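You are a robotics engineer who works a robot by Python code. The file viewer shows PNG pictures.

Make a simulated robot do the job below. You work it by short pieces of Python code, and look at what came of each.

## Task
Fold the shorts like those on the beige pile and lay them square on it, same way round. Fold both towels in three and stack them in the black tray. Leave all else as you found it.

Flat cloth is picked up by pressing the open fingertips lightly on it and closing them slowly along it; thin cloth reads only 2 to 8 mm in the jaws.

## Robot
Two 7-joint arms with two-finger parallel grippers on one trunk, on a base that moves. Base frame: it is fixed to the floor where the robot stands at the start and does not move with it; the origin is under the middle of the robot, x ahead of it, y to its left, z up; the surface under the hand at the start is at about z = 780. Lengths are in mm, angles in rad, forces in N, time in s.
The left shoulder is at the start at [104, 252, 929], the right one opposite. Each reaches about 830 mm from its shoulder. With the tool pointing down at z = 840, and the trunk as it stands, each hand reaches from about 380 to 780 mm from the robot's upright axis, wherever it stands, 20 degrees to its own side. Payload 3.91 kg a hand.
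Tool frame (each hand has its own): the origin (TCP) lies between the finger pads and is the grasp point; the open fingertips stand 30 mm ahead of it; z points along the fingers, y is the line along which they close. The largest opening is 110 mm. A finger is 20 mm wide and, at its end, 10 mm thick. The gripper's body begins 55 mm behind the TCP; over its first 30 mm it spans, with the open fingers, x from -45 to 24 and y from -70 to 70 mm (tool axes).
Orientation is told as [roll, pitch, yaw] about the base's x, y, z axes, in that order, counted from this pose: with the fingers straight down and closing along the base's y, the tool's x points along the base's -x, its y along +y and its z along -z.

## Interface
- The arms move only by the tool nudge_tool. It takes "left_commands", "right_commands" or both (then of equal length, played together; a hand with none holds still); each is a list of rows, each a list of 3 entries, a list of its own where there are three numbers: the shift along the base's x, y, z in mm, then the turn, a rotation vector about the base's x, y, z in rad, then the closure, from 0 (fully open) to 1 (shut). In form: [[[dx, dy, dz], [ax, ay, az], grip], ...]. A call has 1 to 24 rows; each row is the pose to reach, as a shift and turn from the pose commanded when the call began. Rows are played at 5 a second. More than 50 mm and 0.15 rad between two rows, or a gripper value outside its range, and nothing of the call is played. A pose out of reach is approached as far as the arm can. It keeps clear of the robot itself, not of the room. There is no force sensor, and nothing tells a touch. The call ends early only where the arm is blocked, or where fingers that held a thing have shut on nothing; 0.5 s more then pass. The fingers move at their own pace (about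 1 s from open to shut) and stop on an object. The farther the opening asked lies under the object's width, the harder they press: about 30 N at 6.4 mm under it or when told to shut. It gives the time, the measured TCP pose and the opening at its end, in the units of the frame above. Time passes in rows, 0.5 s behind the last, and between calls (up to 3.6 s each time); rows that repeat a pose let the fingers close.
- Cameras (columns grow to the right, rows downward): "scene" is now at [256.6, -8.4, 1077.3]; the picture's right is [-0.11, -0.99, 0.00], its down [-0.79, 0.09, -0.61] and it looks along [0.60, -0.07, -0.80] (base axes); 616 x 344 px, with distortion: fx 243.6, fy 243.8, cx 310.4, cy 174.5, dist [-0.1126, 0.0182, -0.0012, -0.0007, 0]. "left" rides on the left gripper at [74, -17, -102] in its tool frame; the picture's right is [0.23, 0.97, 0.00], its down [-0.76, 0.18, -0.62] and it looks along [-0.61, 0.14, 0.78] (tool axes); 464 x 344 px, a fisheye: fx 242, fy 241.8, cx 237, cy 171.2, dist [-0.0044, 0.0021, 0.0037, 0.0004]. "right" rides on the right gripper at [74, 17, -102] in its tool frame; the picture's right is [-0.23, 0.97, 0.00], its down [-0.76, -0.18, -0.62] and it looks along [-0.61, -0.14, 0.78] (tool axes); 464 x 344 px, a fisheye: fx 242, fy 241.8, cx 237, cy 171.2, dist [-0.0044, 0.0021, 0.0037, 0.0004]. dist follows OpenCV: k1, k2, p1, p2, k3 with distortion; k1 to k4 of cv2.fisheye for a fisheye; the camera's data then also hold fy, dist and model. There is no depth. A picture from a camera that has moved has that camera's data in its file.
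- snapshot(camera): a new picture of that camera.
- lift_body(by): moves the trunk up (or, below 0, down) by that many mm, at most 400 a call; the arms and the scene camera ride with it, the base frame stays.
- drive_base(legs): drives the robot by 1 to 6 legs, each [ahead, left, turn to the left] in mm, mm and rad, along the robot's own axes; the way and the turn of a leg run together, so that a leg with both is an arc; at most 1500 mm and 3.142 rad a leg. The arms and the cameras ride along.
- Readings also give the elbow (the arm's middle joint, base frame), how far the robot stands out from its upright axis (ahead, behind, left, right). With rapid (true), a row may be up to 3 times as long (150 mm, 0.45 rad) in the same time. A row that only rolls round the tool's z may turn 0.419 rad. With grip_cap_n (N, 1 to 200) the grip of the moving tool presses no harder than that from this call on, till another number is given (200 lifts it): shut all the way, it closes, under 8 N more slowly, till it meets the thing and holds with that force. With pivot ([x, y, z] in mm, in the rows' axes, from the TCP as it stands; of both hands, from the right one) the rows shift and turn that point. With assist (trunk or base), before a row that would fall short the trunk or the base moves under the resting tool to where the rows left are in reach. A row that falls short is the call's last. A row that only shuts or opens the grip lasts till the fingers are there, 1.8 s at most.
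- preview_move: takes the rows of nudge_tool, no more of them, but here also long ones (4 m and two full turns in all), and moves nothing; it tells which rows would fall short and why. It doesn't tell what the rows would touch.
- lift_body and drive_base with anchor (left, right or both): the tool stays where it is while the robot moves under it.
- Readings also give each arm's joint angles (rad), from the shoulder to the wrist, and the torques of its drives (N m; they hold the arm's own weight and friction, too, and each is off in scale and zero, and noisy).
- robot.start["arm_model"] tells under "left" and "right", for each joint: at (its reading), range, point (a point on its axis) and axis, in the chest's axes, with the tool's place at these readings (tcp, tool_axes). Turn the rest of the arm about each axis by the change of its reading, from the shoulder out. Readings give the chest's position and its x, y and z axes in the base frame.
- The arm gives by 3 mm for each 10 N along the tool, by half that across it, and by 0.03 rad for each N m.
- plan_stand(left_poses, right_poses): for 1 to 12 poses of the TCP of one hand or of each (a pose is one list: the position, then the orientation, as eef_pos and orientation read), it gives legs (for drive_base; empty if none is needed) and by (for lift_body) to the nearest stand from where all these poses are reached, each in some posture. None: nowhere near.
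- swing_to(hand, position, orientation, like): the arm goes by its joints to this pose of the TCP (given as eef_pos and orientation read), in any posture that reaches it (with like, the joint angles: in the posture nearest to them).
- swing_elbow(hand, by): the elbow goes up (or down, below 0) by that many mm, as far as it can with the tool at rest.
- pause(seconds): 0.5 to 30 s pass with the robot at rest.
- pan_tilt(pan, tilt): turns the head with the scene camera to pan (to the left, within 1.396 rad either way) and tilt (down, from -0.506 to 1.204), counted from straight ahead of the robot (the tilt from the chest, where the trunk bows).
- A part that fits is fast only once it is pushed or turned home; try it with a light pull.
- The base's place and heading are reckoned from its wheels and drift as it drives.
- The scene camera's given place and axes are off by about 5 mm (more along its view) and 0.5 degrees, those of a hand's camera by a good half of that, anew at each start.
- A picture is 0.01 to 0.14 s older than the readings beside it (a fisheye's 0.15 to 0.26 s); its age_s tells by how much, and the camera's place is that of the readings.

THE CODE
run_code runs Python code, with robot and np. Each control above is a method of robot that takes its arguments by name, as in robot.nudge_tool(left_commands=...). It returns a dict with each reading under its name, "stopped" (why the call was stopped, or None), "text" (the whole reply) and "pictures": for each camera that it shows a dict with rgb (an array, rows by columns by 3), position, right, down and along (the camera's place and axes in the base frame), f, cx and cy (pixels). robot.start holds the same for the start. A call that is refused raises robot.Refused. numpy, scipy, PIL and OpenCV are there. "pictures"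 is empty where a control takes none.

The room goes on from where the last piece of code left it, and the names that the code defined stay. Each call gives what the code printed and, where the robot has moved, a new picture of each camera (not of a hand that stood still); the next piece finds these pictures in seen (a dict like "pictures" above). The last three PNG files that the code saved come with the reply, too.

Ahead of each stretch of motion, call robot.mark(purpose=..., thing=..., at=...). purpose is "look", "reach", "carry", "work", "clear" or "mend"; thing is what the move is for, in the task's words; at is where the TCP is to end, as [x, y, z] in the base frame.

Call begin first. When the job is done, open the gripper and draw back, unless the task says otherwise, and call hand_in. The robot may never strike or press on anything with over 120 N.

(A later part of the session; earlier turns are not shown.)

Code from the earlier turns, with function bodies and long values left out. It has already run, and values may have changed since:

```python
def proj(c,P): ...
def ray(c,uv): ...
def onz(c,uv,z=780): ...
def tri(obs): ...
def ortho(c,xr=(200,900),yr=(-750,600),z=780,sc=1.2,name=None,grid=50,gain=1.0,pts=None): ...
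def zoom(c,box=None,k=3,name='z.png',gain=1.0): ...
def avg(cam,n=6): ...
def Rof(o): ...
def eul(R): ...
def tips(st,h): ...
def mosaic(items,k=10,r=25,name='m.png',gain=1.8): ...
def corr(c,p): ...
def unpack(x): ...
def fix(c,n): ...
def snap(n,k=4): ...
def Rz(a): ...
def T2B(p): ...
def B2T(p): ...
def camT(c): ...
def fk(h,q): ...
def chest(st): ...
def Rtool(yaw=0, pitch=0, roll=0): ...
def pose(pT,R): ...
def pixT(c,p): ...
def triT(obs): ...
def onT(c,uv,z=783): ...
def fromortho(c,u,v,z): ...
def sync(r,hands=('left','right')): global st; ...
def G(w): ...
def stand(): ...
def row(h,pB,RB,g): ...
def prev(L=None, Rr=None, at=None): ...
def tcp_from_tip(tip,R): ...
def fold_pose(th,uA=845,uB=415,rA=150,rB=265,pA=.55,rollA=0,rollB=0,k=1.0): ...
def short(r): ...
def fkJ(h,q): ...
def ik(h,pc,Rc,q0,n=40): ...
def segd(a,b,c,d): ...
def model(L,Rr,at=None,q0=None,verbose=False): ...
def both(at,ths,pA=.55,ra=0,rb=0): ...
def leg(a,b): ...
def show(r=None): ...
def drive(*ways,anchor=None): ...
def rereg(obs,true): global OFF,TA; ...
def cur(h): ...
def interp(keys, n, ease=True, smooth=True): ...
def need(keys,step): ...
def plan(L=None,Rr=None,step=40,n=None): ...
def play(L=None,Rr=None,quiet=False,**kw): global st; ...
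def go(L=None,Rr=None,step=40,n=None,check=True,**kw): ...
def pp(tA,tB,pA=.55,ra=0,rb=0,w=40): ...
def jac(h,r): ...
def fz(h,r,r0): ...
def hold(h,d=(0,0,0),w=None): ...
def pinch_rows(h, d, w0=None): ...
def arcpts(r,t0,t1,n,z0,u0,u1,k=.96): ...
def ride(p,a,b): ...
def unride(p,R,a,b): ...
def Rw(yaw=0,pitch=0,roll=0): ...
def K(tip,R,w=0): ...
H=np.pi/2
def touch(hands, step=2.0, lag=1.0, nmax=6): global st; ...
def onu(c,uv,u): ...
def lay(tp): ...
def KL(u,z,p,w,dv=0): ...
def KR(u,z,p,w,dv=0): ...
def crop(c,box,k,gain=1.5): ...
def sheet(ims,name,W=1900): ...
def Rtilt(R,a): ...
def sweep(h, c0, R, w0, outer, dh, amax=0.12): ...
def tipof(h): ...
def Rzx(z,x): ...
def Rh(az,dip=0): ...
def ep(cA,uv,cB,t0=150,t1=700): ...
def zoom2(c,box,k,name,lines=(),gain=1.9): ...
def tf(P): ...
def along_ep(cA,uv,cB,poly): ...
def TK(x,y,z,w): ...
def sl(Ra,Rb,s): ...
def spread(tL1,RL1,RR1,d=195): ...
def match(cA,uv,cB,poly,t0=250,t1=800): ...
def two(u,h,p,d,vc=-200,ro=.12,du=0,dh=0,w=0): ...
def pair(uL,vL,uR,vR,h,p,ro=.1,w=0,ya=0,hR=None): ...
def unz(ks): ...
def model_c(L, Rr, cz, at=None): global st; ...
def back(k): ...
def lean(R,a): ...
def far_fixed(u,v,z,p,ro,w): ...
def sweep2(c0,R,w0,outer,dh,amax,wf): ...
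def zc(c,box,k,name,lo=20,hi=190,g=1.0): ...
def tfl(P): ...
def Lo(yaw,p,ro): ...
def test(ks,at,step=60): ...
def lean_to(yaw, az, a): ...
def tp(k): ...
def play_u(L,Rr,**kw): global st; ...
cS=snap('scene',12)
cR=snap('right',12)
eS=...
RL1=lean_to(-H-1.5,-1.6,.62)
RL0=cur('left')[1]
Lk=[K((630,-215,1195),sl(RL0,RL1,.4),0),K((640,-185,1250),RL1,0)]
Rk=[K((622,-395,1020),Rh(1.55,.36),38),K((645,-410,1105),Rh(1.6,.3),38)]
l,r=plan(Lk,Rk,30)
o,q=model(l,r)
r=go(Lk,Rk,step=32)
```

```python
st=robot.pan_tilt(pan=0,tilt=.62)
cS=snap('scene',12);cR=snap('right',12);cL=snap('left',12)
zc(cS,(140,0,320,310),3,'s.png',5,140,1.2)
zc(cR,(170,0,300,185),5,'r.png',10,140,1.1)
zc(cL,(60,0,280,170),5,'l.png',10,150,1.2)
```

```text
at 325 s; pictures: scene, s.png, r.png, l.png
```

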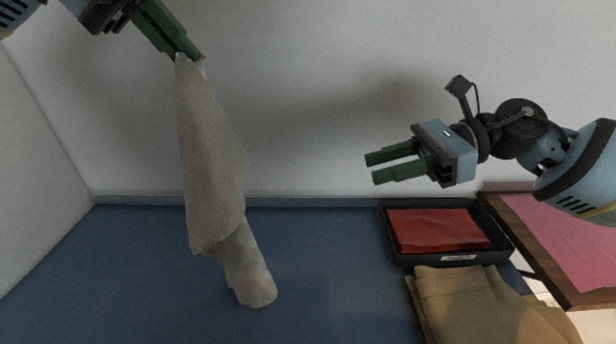

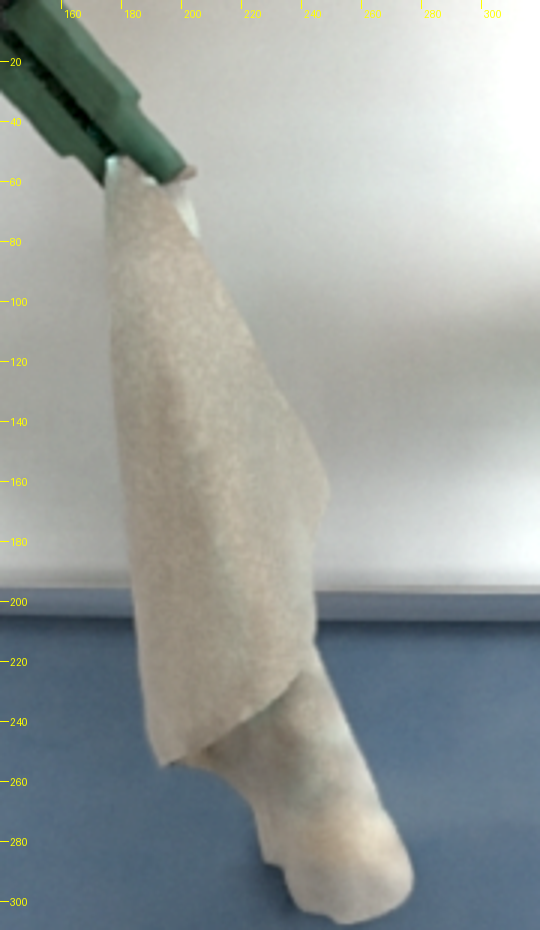

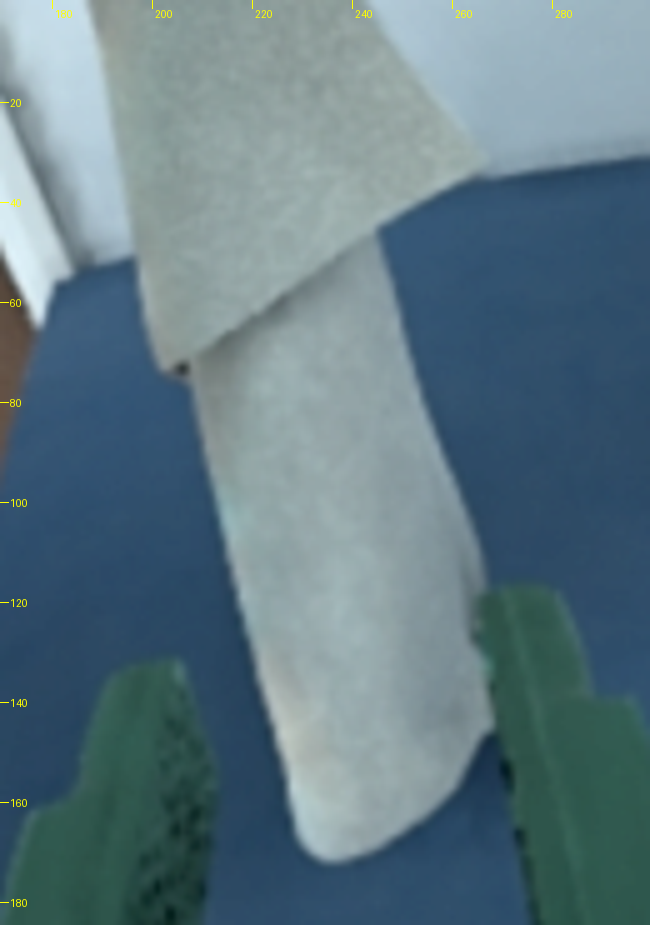

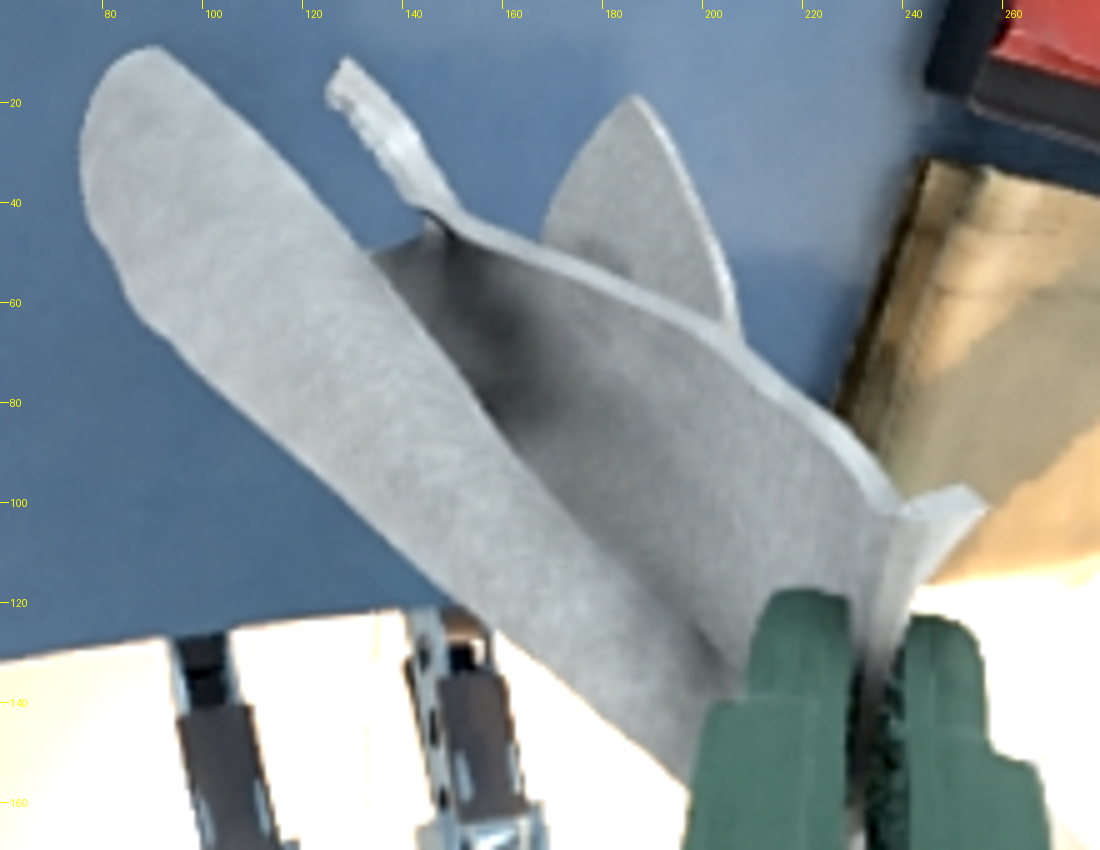

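```python
print(triT([(cR,(267,32)),(cL,(186.5,19))]),triT([(cR,(267,32)),(cL,(186.5,19)),(cS,(249,164))]))
shortL=[(186.5,19),(193,28),(200,42),(205,56),(208,68)];lowL=[(186.5,19),(178,27),(171,38),(168,47)]
lowS=[(249,164),(246,175),(244,185),(244.5,200),(245,211),(240,224),(228,235),(210,248),(193,255)]
shS=[(249,164),(246,154),(236,138),(225,118),(212,92),(203,73)]
for p in [(261,24),(253,14),(244,1)]: print('short',p,match(cR,p,cL,shortL,150,450),match(cR,p,cS,shS,150,450))
for p in [(260,36),(252,41),(244,46),(232,55),(218,65),(203,74)]: print('low',p,match(cR,p,cL,lowL,150,450),match(cR,p,cS,lowS,150,500))
print('c',triT([(cR,(268,145)),(cL,(128,12))]))
```

```text
(array([ 684.7, -219.3, 1085.5]), [[-2.0, 0.1], [0.7, -2.1]]) (array([ 684.5, -220.8, 1084.4]), [[-1.9, 1.3], [1.4, -1.8], [-0.9, -0.6]])
short (261, 24) (array([ 682., -216., 1096.]), np.float64(0.2)) (array([ 682., -221., 1099.]), np.float64(0.2))
short (253, 14) (array([ 675., -219., 1113.]), np.float64(0.5)) (array([ 675., -220., 1114.]), np.float64(0.4))
short (244, 1) (array([ 668., -217., 1132.]), np.float64(0.3)) (array([ 668., -217., 1132.]), np.float64(0.1))
low (260, 36) (array([ 678., -219., 1081.]), np.float64(0.2)) (array([ 677., -223., 1083.]), np.float64(0.3))
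low (252, 41) (array([ 666., -215., 1074.]), np.float64(0.1)) (array([ 666., -220., 1076.]), np.float64(0.3))
low (244, 46) (array([ 655., -213., 1068.]), np.float64(0.4)) (array([ 655., -220., 1071.]), np.float64(0.4))
low (232, 55) (array([ 636., -217., 1060.]), np.float64(3.0)) (array([ 637., -221., 1062.]), np.float64(0.2))
low (218, 65) (array([ 615., -222., 1052.]), np.float64(16.8)) (array([ 615., -224., 1053.]), np.float64(0.5))
low (203, 74) (array([ 593., -231., 1049.]), np.float64(30.7)) (array([ 591., -223., 1044.]), np.float64(0.1))
c (array([ 657.2, -204.4,  844.3]), [[-0.8, 0.0], [0.2, -0.8]])
at 325 s; pictures: none, as the robot has not moved
```

```python
A2=np.array([685.,-220.5,1085]);tL=tipof('left');rel=A2-tL
for tl,dy,dl,le in [((640,-185,1250),-.9,-.2,.62),((620,-230,1250),-.9,-.35,.62),((600,-260,1250),-1.0,-.35,.62),((600,-260,1250),-1.1,-.5,.62),((600,-260,1250),-1.2,-.5,.7),((560,-280,1250),-1.2,-.6,.7),((620,-300,1250),-1.2,-.6,.7),((620,-300,1250),-1.3,-.7,.75)]:
    RL=lean_to(-H-1.5+dy,-1.6+dl,le);tl=np.array(tl,float);c=tl+Rz(dy)@rel;az=np.pi+dy-.15
    R=Rh(az,.3)
    l,r=plan([K(tl,RL,0)],[K(c-R[:,2]*60+[0,0,5],R,34)],40)
    l+=[l[-1]];r+=[K(c+R[:,2]*24,R,34)]
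    o,q=model(l,r);print(tl,dy,dl,le,'az',round(az,2),o[-1],q['left'].round(2),q['right'].round(2),short(prev(l,r)))
```

```text
[ 640. -185. 1250.] -0.9 -0.2 0.62 az 2.09 (204, 0, 0, 64) [ 2.33  0.47 -0.94  1.15  2.07 -1.95 -2.91] [ 1.97  0.24 -1.32  1.16 -0.55  1.28 -1.29] ok
[ 620. -230. 1250.] -0.9 -0.35 0.62 az 2.09 (203, 0, 0, 35) [ 2.33  0.38 -0.95  1.15  2.12 -1.95 -2.81] [ 1.95  0.4  -1.31  1.35 -0.54  1.26 -1.26] ok
[ 600. -260. 1250.] -1.0 -0.35 0.62 az 1.99 (204, 0, 0, 26) [ 2.32  0.35 -0.94  1.23  2.12 -1.9  -2.81] [ 1.94  0.57 -1.31  1.6  -0.56  1.1  -1.18] ok
[ 600. -260. 1250.] -1.1 -0.5 0.62 az 1.89 (204, 1, 0, 9) [ 2.33  0.3  -0.94  1.13  2.15 -1.98 -2.91] [ 1.94  0.63 -1.33  1.71 -0.6   0.95 -1.11] ok
[ 600. -260. 1250.] -1.2 -0.5 0.7 az 1.79 (203, 3, 0, 8) [ 2.26  0.29 -0.84  1.14  2.13 -1.98 -2.97] [ 1.96  0.68 -1.36  1.81 -0.65  0.81 -1.02] ok
[ 560. -280. 1250.] -1.2 -0.6 0.7 az 1.79 (203, 0, 0, 9) [ 2.27  0.3  -0.88  1.27  2.24 -1.93 -2.85] [ 1.95  0.8  -1.36  1.99 -0.66  0.76 -0.97] ok
[ 620. -300. 1250.] -1.2 -0.6 0.7 az 1.79 (205, 37, 0, -47) [ 2.33  0.13 -0.88  0.87  2.08 -1.98 -2.97] [ 1.93  0.74 -1.32  1.75 -0.6   0.93 -1.09] l:row 11, 12 (row 11: joint 6, 7 at its end (1 is at the shoulder)
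[ 620. -300. 1250.] -1.3 -0.7 0.75 az 1.69 (208, 79, 0, -65) [ 2.33  0.07 -0.85  0.74  2.1  -1.98 -2.97] [ 1.95  0.79 -1.35  1.85 -0.66  0.79 -1.  ] l:row 11, 12, 13 (row 11: joint 6, 7 at its end (1 is at the shoulder)
at 325 s; pictures: scene
```

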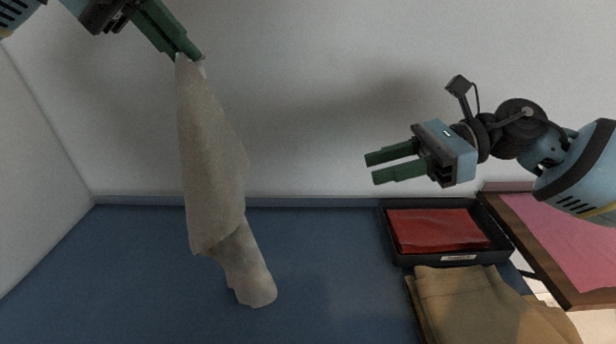

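```python
dy=-1.0;tl=np.array([600.,-260,1252]);RL=lean_to(-H-1.5+dy,-1.95,.62);c=tl+Rz(dy)@rel
R=Rh(2.05,.3)
Lk=[K(tl,RL,0)];Rk=[K(c-R[:,2]*78+[0,0,5],R,34)]
robot.mark(purpose='reach',thing='grey towel, second corner of the short edge',at=list(T2B(K(c+R[:,2]*24,R)[0])))
r=go(Lk,Rk,step=28)
```

```text
left T [ 606.8 -245.2 1276.4] cmd [ 606.5 -243.8 1276.4] z [-0.21 -0.54 -0.81] w 4.2 elbow [ 498.   23. 1217.] tq [21.17, 0.43, 5.86, 0.43, 0.61, 0.34, -0.19] q [2.321, 0.342, -0.922, 1.223, 2.11, -1.909, -2.805]
right T [ 641.6 -408.7 1123.9] cmd [ 642.  -408.6 1123.9] z [-0.44  0.85 -0.29] w 33.3 elbow [ 476. -738. 1108.] tq [20.96, 0.34, 7.9, 0.37, 0.98, -0.22, -0.08] q [1.997, 0.613, -1.262, 1.337, -0.466, 1.442, -1.269]
stand [ 122.042 -318.208   -0.01 ] stopped None t 328.5 chest z 1128.1
at 329 s; pictures: scene, right, left
```

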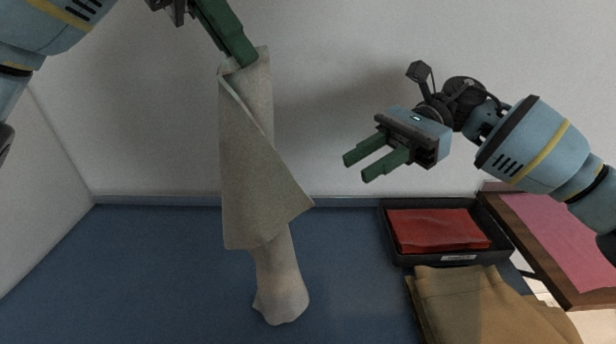

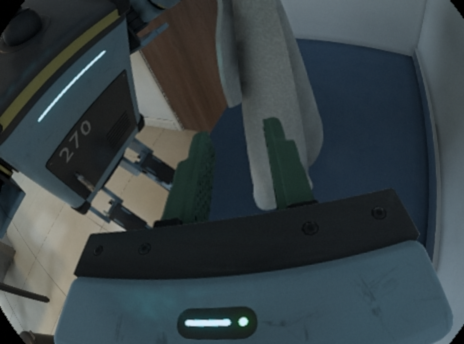

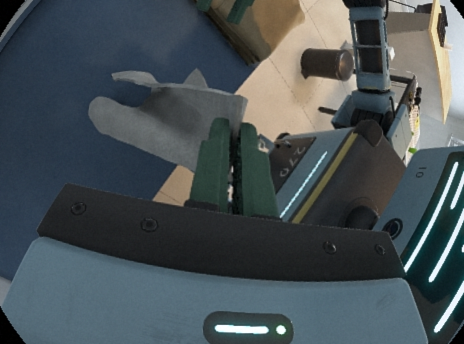

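```python
cS=snap('scene',12);cR=snap('right',12);cL=snap('left',12)
zc(cS,(200,40,400,330),3,'s.png',5,140,1.2)
zc(cR,(150,0,320,185),5,'r.png',10,140,1.1)
zc(cL,(60,0,300,170),4,'l.png',10,150,1.2)
```

```text
at 329 s; pictures: s.png, r.png, l.png
```

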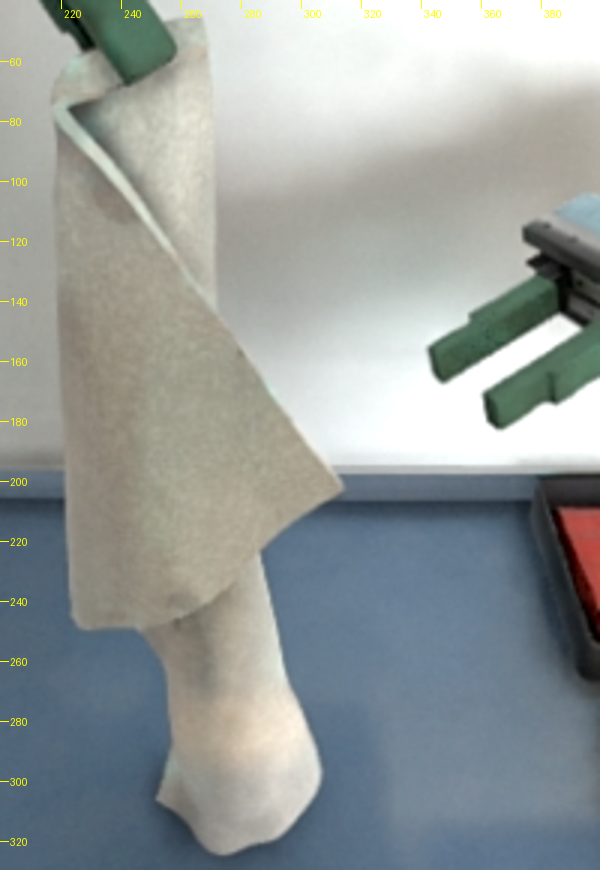

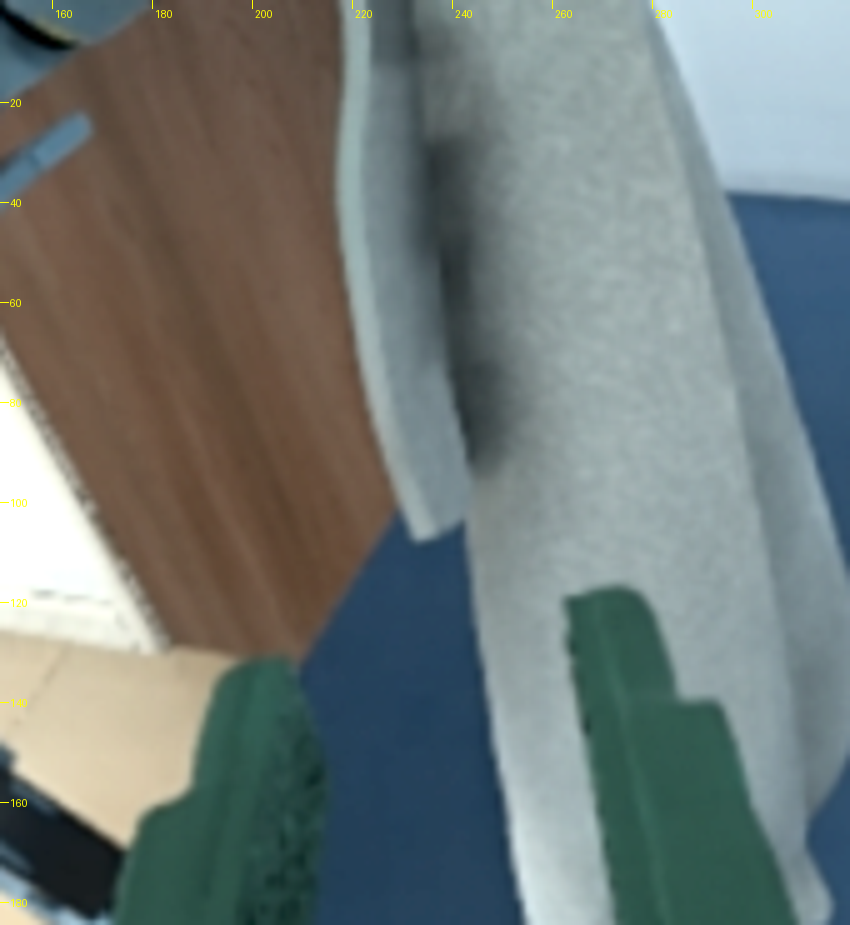

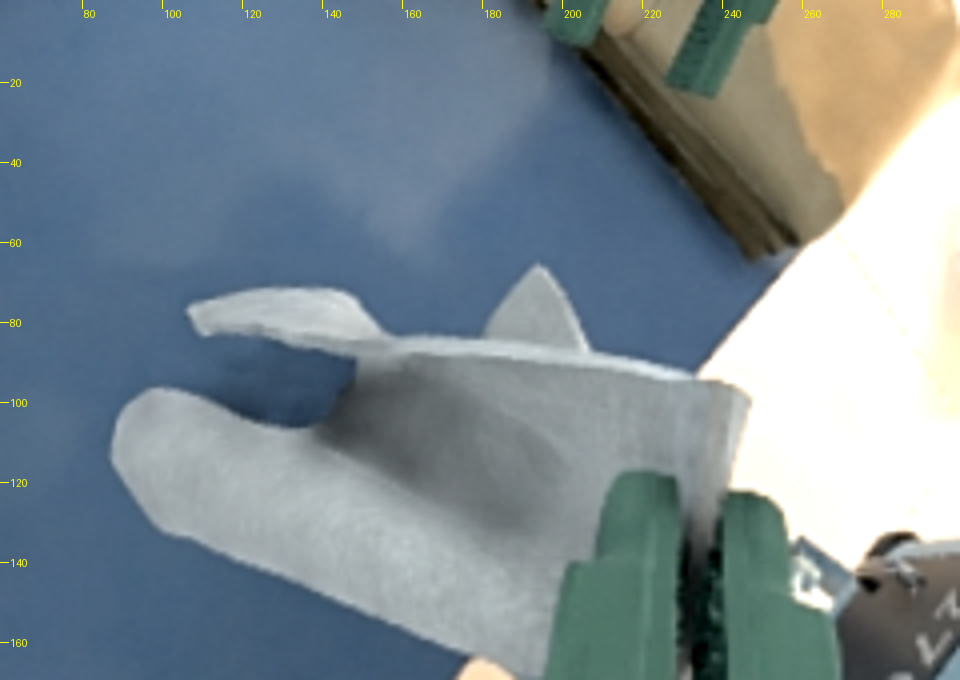

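```python
C,e=triT([(cS,(314,202)),(cR,(234,108)),(cL,(194,65.5))]);print(C,e)
C1,e=triT([(cS,(314,202)),(cR,(234,108))]);print(C1,e)
pR=B2T(st['right_eef_pos']);RR=cur('right')[1];tipR=pR+RR[:,2]*30;print('tool',tf(C),tf(C1))
eR=[(219,0),(218.5,20),(219,45),(223,72),(228,92),(234,108)];lR=[(234,108),(243,103),(243,93),(238,70)]
for p in [(306,192),(296,178),(281,158)]: P,e=match(cS,p,cR,eR,200,500);print('short',P,e,tf(P))
for p in [(303,209),(294,216),(286,222)]: P,e=match(cS,p,cR,lR,200,500);print('low',P,e,tf(P))
```

```text
[ 592.4 -327.2 1082.5] [[-0.9, -0.8], [-0.5, 1.5], [0.3, 0.2]]
[ 592.1 -327.2 1082.7] [[-0.9, -0.7], [-1.0, 1.3]]
tool [-11.5  -6.1  72.9] [-11.3  -6.3  73. ]
short [ 587. -318. 1103.] 0.6 [11.2 -6.6 77.1]
short [ 582. -306. 1129.] 0.3 [39.9 -5.5 81.8]
short [ 581. -290. 1158.] 0.8 [71.9  1.  87.2]
low [ 587. -314. 1074.] 0.7 [-15.4  -4.8  89. ]
low [ 583. -301. 1064.] 0.2 [-21.   -2.3 104.8]
low [ 580. -290. 1056.] 0.1 [-25.4   0.1 117.8]
at 329 s; pictures: none, as the robot has not moved
```

```python
tip0=tipR.copy();R0=RR.copy();off=cur('right')[0]-pR
rows=[TK(0,-1,12,34),TK(-1,-3,34,32),TK(-2,-5,58,30),TK(-2,-5.5,80,28),TK(-2,-5.5,94,26),TK(-2,-5.5,100,22),TK(-2,-5,101,10),TK(-2,-5,101,0),TK(-2,-5,101,0)]
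robot.mark(purpose='reach',thing='grey towel, second corner of the short edge',at=list(T2B(rows[-1][0])))
play(None,rows)
cS=snap('scene',6);cR=snap('right',6)
zc(cS,(200,40,400,330),3,'s.png',5,140,1.2)
zc(cR,(150,30,320,200),5,'r.png',10,140,1.1)
print(tipof('left'),tipof('right'),np.linalg.norm(tipof('left')-tipof('right')))
```

```text
left T [ 606.9 -245.1 1276. ] cmd [ 606.5 -243.8 1276.4] z [-0.21 -0.54 -0.81] w 4.2 elbow [ 498.   23. 1217.] tq [20.76, 1.19, 5.73, 0.81, 0.59, 0.53, -0.13] q [2.321, 0.342, -0.922, 1.223, 2.108, -1.909, -2.805]
right T [ 594.1 -326.  1091.6] cmd [ 593.4 -325.8 1092.2] z [-0.44  0.85 -0.3 ] w 3.6 elbow [ 485. -722. 1092.] tq [19.56, 0.25, 8.46, 0.35, 0.86, -0.27, -0.06] q [1.953, 0.559, -1.318, 1.566, -0.524, 1.162, -1.213]
stand [ 122.042 -318.208   -0.01 ] stopped None t 336.3 chest z 1127.9
[ 600. -260. 1252.] [ 580.1461 -300.379  1083.2924] 174.6050050197589
at 336 s; pictures: scene, right, s.png, r.png
```

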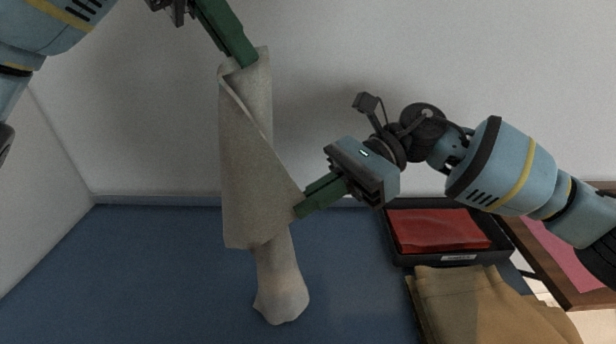

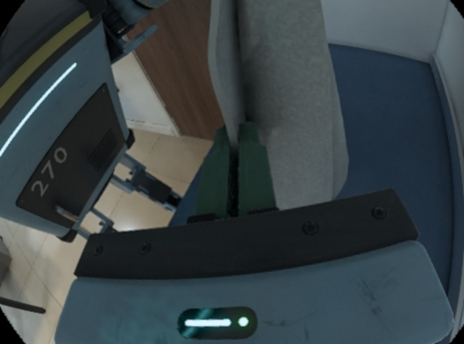

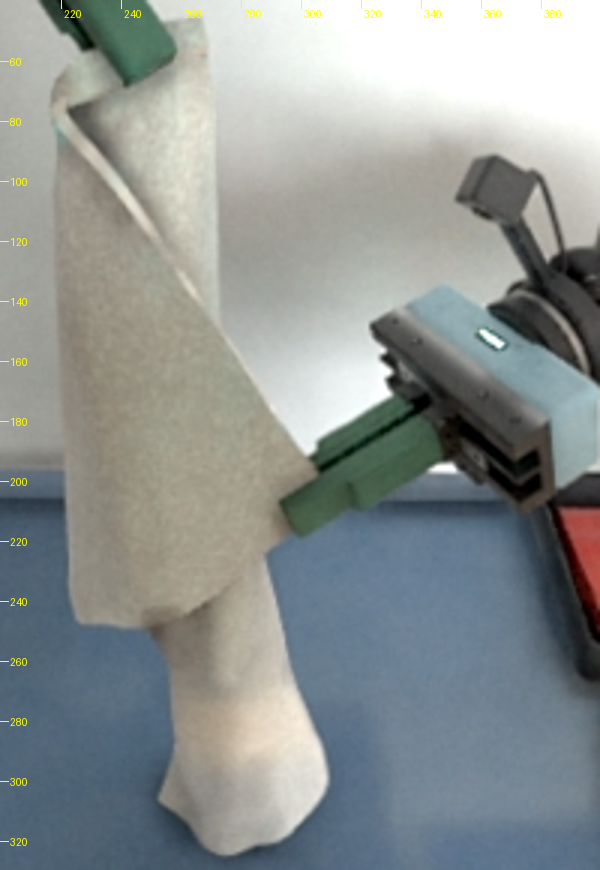

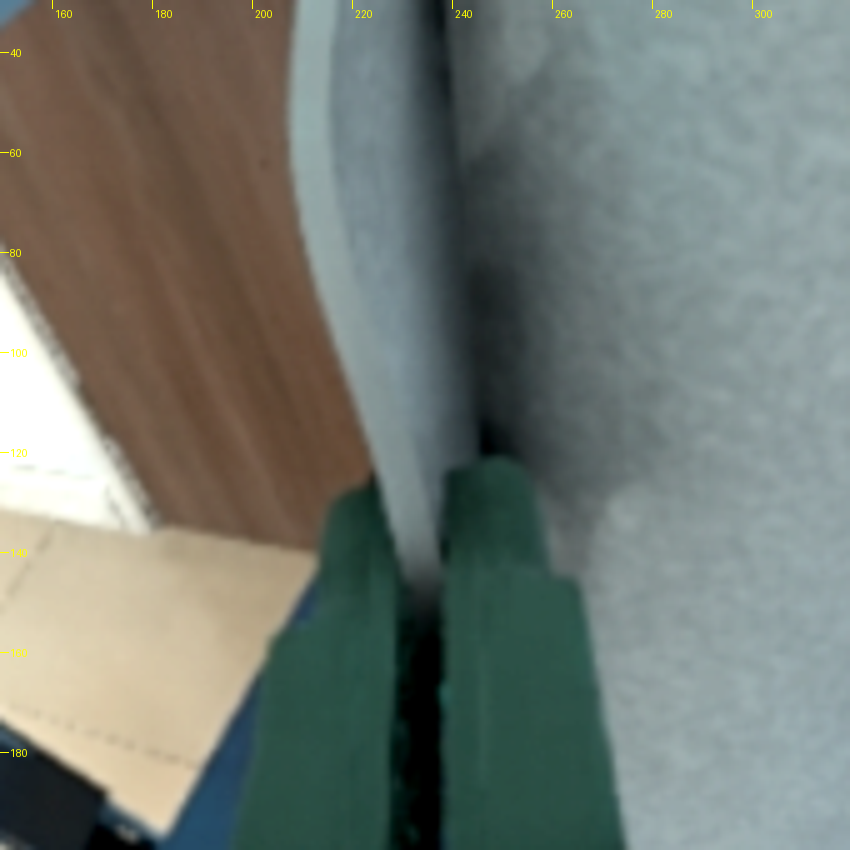

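```python
tL0=tipof('left');tR0=tipof('right');RL0=cur('left')[1];RR0=cur('right')[1]
d0=tR0-tL0;th0=np.arctan2(-d0[1],-d0[2]);D0=np.linalg.norm(d0[1:])
tL1=np.array([745.,-210,1225]);RR1=Rw(-H,.6,.18)
Lk=[];Rk=[]
for s in (.25,.5,.75,1):
    tl=tL0+(tL1-tL0)*np.array([s,s,s*s]);th=th0+(H+.025-th0)*s**1.15;d=D0+(208-D0)*s
    tr=tl+np.array([d0[0]*(1-s)+6*s,-d*np.sin(th),-d*np.cos(th)])
    Lk.append(K(tl,lean_to(-H-2.5*(1-s),-1.95+(1.95-.25)*s,.62),0));Rk.append(K(tr,sl(RR0,RR1,s),0))
l,r=plan(Lk,Rk,40);o,q=model(l,r);print(len(l),o[::3],q,short(prev(l[::-2][::-1],r[::-2][::-1])))
robot.mark(purpose='work',thing='grey towel: spread it by its short edge',at=list(T2B(Rk[-1][0])))
r=go(Lk,Rk,step=40)
```

```text
23 [(203, 0, 0, 27), (207, 0, 0, 43), (213, 0, 0, 58), (218, 0, 0, 71), (222, 0, 0, 77), (223, 0, 0, 74), (217, 0, 0, 65), (216, 0, 0, 54)] {'left': array([ 2.5146,  0.4424, -1.3536,  1.3995,  1.4884, -1.578 , -0.5847]), 'right': array([ 2.7518,  0.4096, -1.7333,  1.3434, -1.377 ,  1.3402, -0.5653])} ok
left T [ 728.7 -206.7 1249.1] cmd [ 728.1 -205.7 1249.4] z [ 0.56 -0.15 -0.81] w 4.2 elbow [ 471.   49. 1261.] tq [19.62, 1.49, 7.17, -0.73, -0.19, 0.53, -0.06] q [2.515, 0.442, -1.36, 1.398, 1.492, -1.571, -0.586]
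right T [ 734.3 -422.7 1255.1] cmd [ 734.1 -422.4 1254.6] z [ 0.56  0.15 -0.81] w 3.6 elbow [ 443. -677. 1308.] tq [17.95, -0.1, 6.71, -3.25, -0.34, -0.53, -0.01] q [2.714, 0.414, -1.676, 1.34, -1.417, 1.374, -0.562]
stand [ 122.042 -318.208   -0.01 ] stopped None t 341.3 chest z 1128.5
at 341 s; pictures: scene, right, left
```

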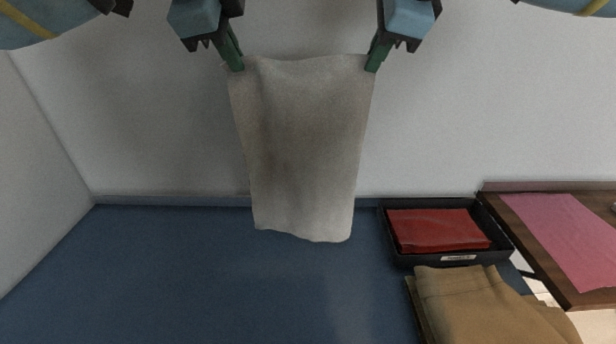

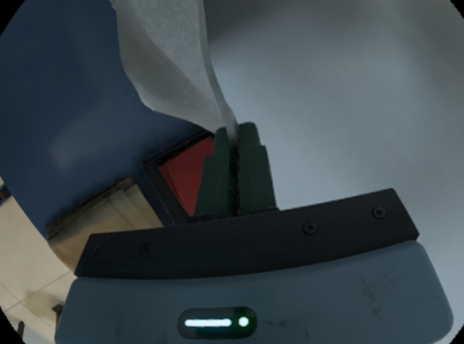

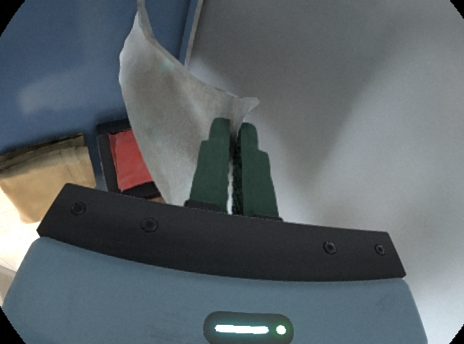

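```python
cS=snap('scene',10);cR=snap('right',8);cL=snap('left',8)
zc(cS,(200,20,420,270),4,'s.png',5,150,1.2)
zc(cR,(60,0,300,200),4,'r.png',10,150,1.2)
zc(cL,(60,0,300,220),4,'l.png',10,170,1.2)
```

```text
at 345 s; pictures: s.png, r.png, l.png
```

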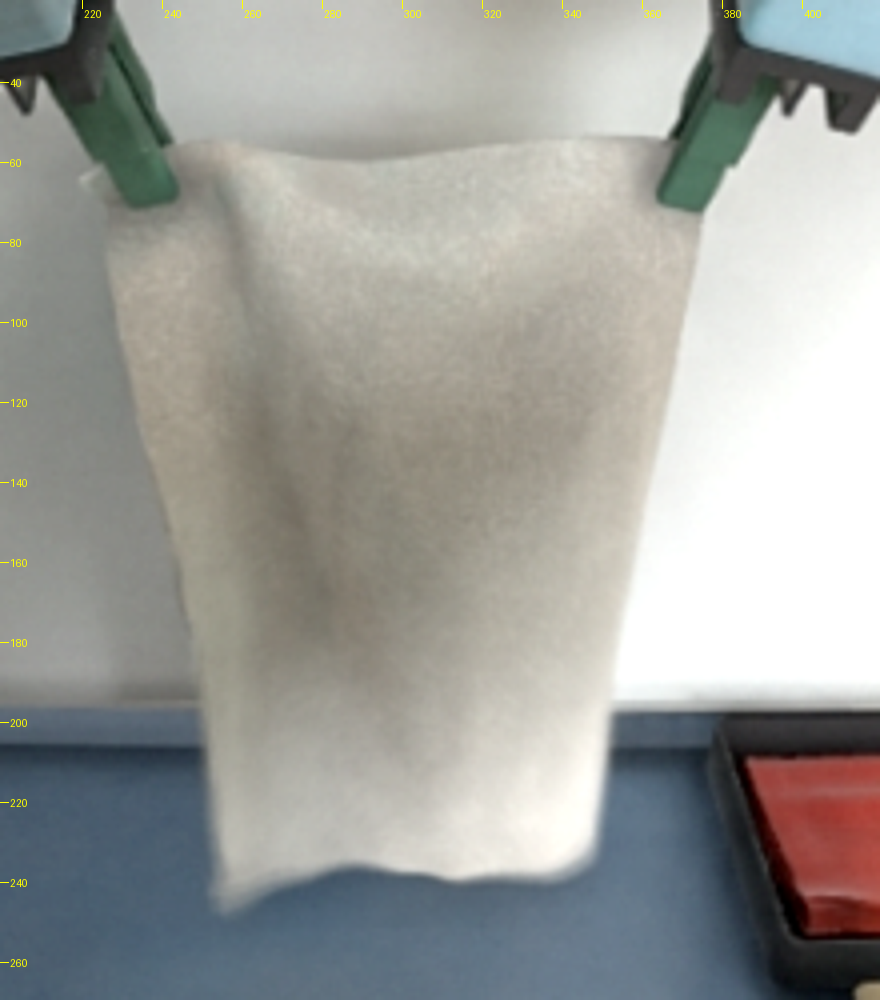

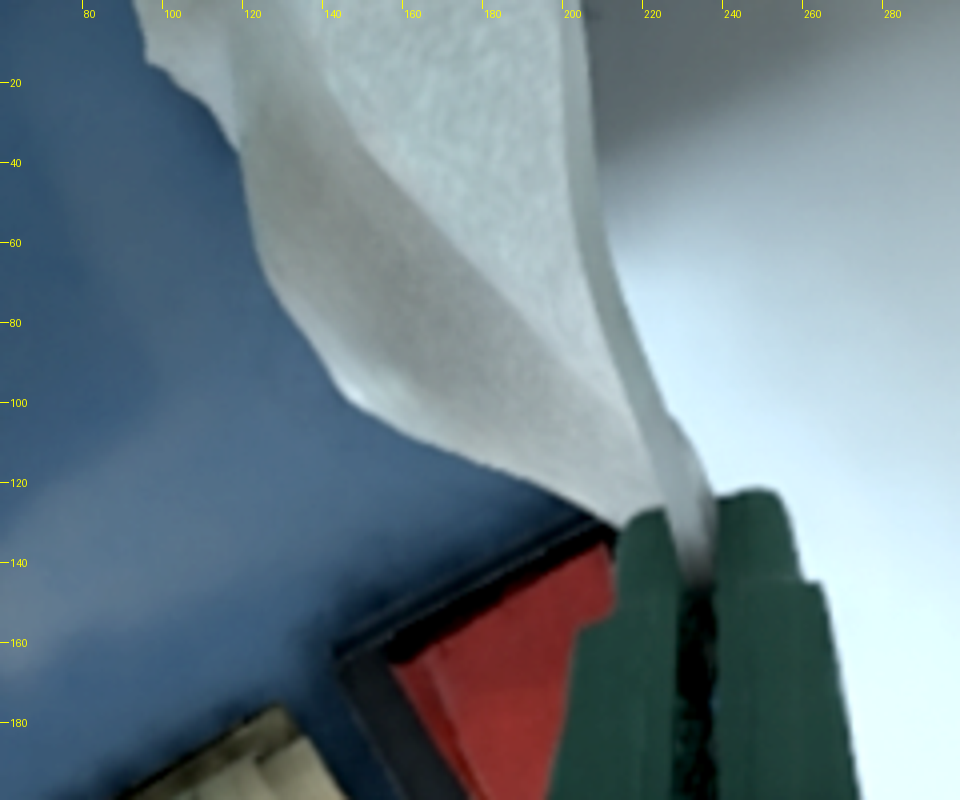

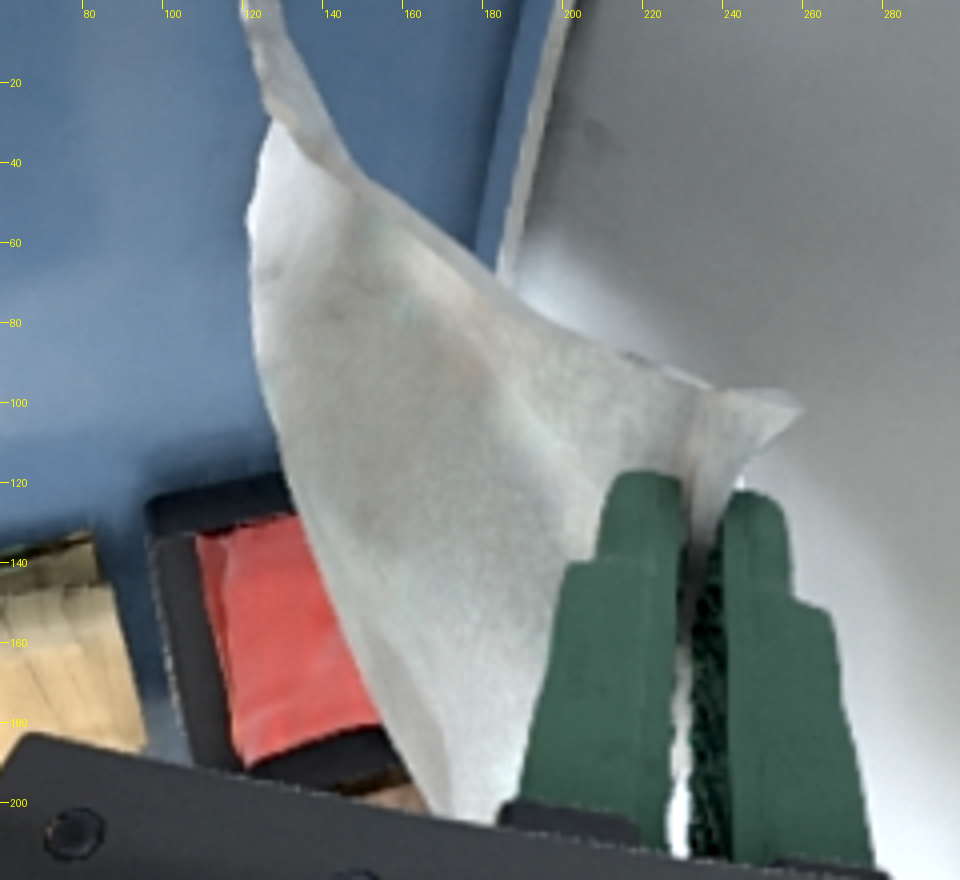

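```python
cS=snap('scene',6);cR=snap('right',6);cL=snap('left',6)
zc(cS,(235,190,365,260),8,'s.png',5,170,1.1)
zc(cR,(70,0,190,120),7,'r.png',10,150,1.2)
zc(cL,(95,0,185,110),8,'l.png',10,170,1.2)
botS=[(255,247),(262,244),(272,239),(286,235.5),(300,237),(315,239.5),(338,239.5),(348,234),(350,220),(352,200)]
for p in [(96,15),(110,25),(119,38),(122,55),(127,70),(137,86),(146,100)]: print(p,match(cR,p,cS,botS,350,750))
for p in [(121,2),(127,29),(121,55),(123,85)]: print('L',p,match(cL,p,cS,botS,350,750))
```

```text
(96, 15) (array([ 737., -168.,  807.]), np.float64(7.3))
(110, 25) (array([ 761., -197.,  779.]), np.float64(0.2))
(119, 38) (array([ 767., -241.,  799.]), np.float64(0.2))
(122, 55) (array([ 757., -283.,  817.]), np.float64(0.2))
(127, 70) (array([ 755., -319.,  811.]), np.float64(0.2))
(137, 86) (array([ 763., -361.,  796.]), np.float64(0.1))
(146, 100) (array([ 770., -400.,  787.]), np.float64(0.2))
L (121, 2) (array([ 746., -214.,  807.]), np.float64(0.2))
L (127, 29) (array([ 762., -271.,  813.]), np.float64(0.2))
L (121, 55) (array([ 752., -329.,  813.]), np.float64(0.2))
L (123, 85) (array([ 758., -407.,  809.]), np.float64(0.2))
at 345 s; pictures: s.png, r.png, l.png
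```

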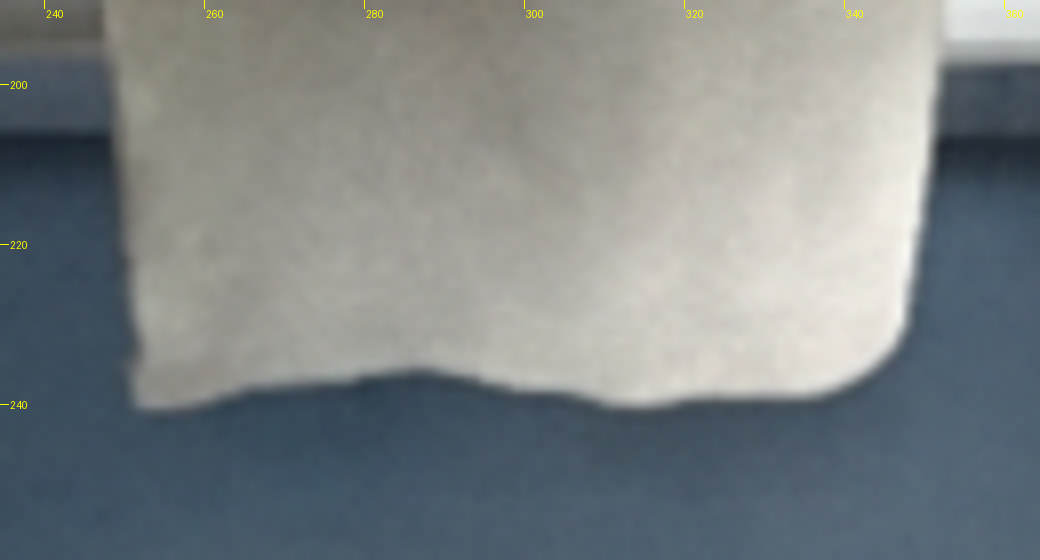

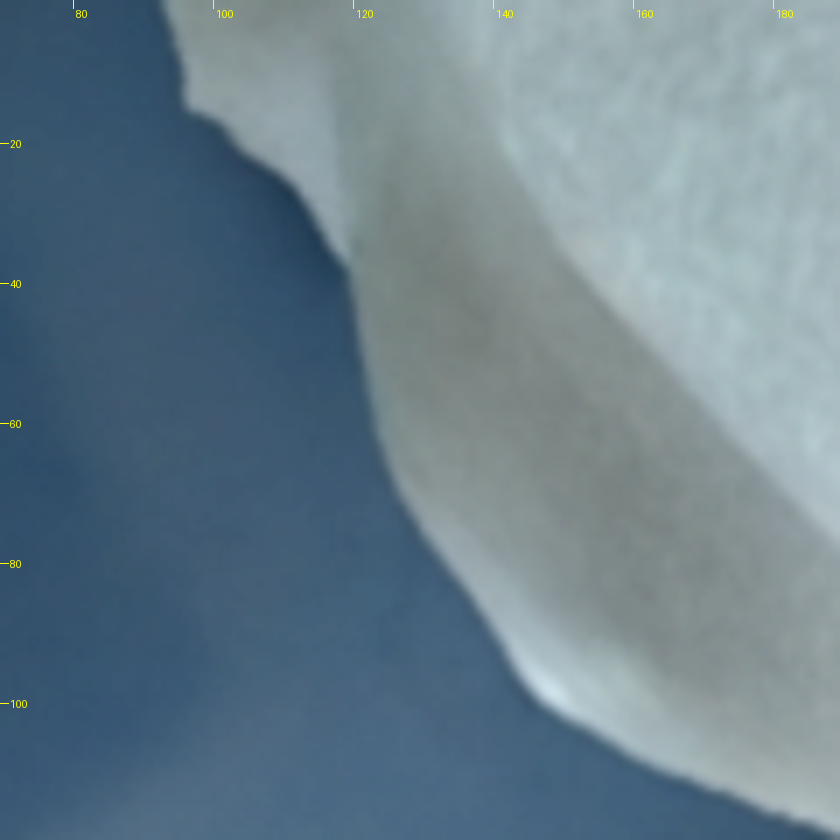

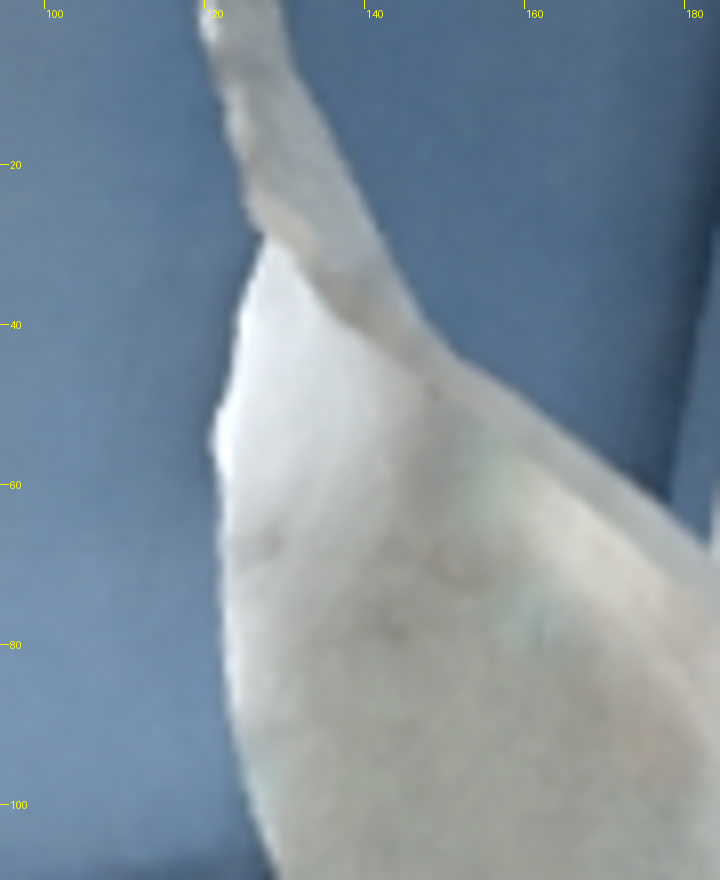

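```python
def twoG(u,h,p,ro=.12,d=215): return pair(u-3,-319+d/2,u+5,-319-d/2,h,p,ro)
ks=[twoG(795,443,.62,.16,212),twoG(790,426,.6,.15),twoG(735,389,.55),twoG(660,322,.42),twoG(555,224,.2),twoG(462,130,-.03)]
Lk,Rk=unz(ks)
l,r=plan(Lk,Rk,21);o,q=model(l,r);print(len(l),o[::4],q)
robot.mark(purpose='work',thing='grey towel: lay it flat on the table',at=list(T2B(Rk[-1][0])))
r=go(Lk,Rk,step=21)
if r:
    st=robot.pan_tilt(pan=0,tilt=.95)
    cS=snap('scene',8);cR=snap('right',6); cL=snap('left',6)
    ortho(camT(cS),(400,900),(-540,-100),784,2,'o.png',50,1.4)
```

```text
30 [(218, 1, 1, 41), (222, 0, 0, 27), (222, 1, 0, 61), (222, 0, 0, 87), (223, 0, 0, 106), (223, 0, 0, 117), (223, 0, 0, 122), (222, 0, 0, 123)] {'left': array([ 2.0688,  0.6933, -1.551 ,  2.3606,  1.6068, -1.4619,  0.0988]), 'right': array([ 2.4101,  0.6609, -1.8879,  2.3323, -1.4111,  1.1932,  0.0253])}
left T [ 459.9 -208.4  936.8] cmd [ 459.9 -207.9  936.8] z [-0.03 -0.12 -0.99] w 4.4 elbow [ 467.  123. 1123.] tq [15.53, 1.05, 6.57, 0.26, 0.41, 0.1, -0.08] q [2.077, 0.693, -1.56, 2.356, 1.614, -1.452, 0.094]
right T [ 467.6 -430.3  941.8] cmd [ 467.9 -430.1  942.3] z [-0.02  0.12 -0.99] w 3.6 elbow [ 454. -752. 1204.] tq [14.26, -1.23, 6.45, -1.56, 0.08, -0.13, -0.12] q [2.407, 0.663, -1.887, 2.337, -1.422, 1.194, 0.033]
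stand [ 122.042 -318.208   -0.01 ] stopped None t 352.6 chest z 1128.5
at 354 s; pictures: scene, right, left, o.png
```

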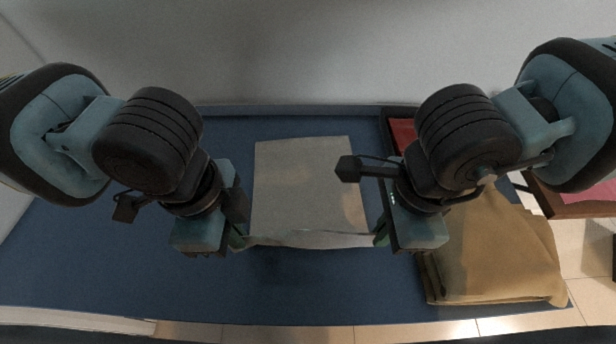

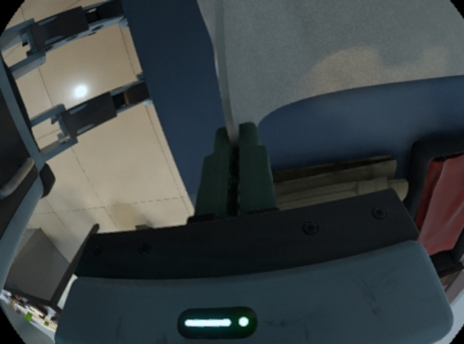

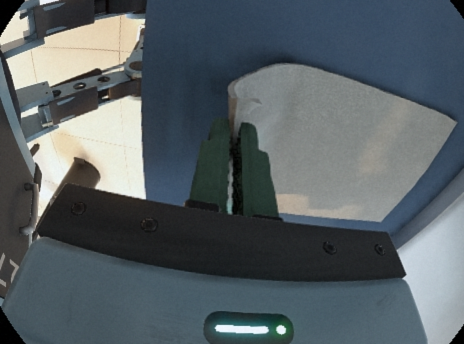

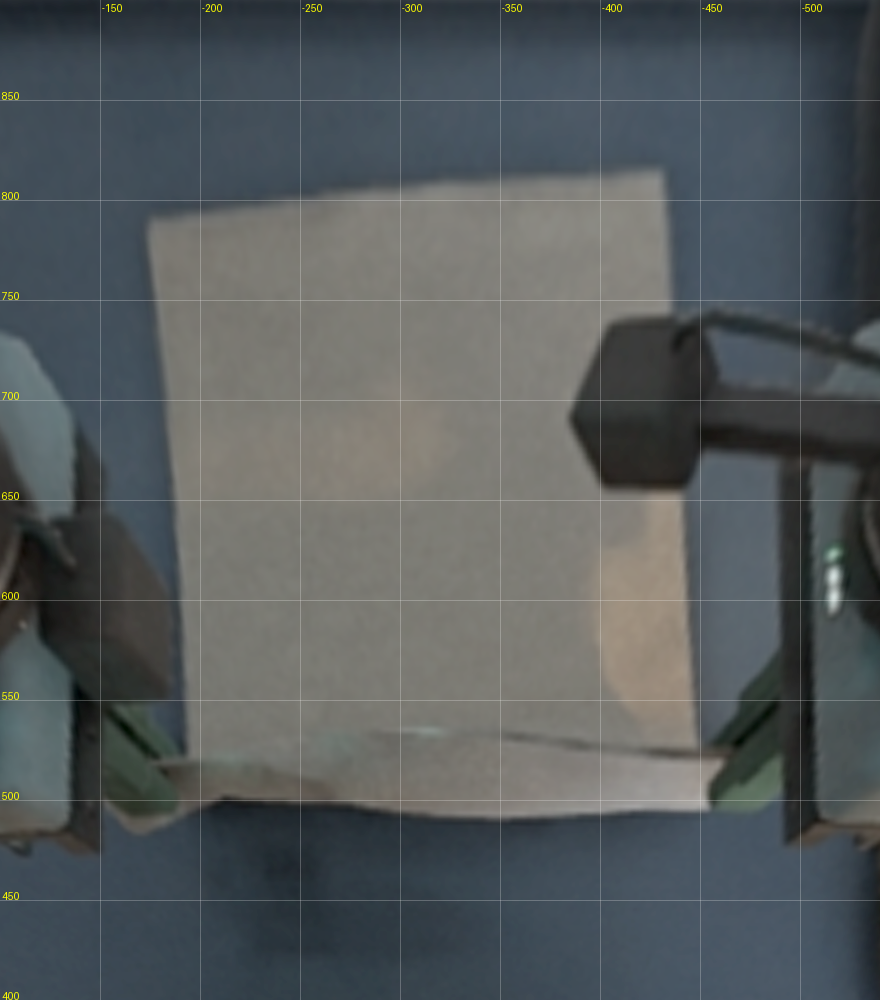

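```python
ks=[pair(508,-215,522,-431,124,-.1,ya=.03,hR=127),pair(557,-215,577,-431,97,-.18,.08,ya=.05,hR=102),pair(588,-214,615,-430,54,-.29,.06,ya=.07,hR=58),pair(598,-213,629,-429.5,16,-.35,.06,ya=.07)]
Lk,Rk=unz(ks)
robot.mark(purpose='work',thing='grey towel: fold the first third',at=list(T2B(Rk[-1][0])))
r=go(Lk,Rk,step=18)
cS=snap('scene',6);cR=snap('right',4); cL=snap('left',4)
ortho(camT(cS),(400,900),(-540,-100),787,2,'o.png',50,1.4)
```

```text
left T [ 608.7 -212.5  820.9] cmd [ 608.3 -211.3  821.1] z [-0.34 -0.05 -0.94] w 4.4 elbow [ 500.   46. 1058.] tq [21.24, 1.8, 7.25, 1.76, 0.46, -0.11, 0.04] q [1.874, 0.431, -1.653, 1.464, 1.747, -1.525, -0.494]
right T [ 639.1 -431.4  826.7] cmd [ 639.3 -431.2  826.6] z [-0.34  0.06 -0.94] w 3.6 elbow [ 510. -661. 1104.] tq [20.89, 0.08, 7.29, -1.17, 0.31, 0.24, -0.09] q [2.047, 0.358, -1.908, 1.319, -1.182, 1.405, -0.782]
stand [ 122.14  -318.226   -0.01 ] stopped None t 357.6 chest z 1128.8
at 358 s; pictures: scene, right, left, o.png
```

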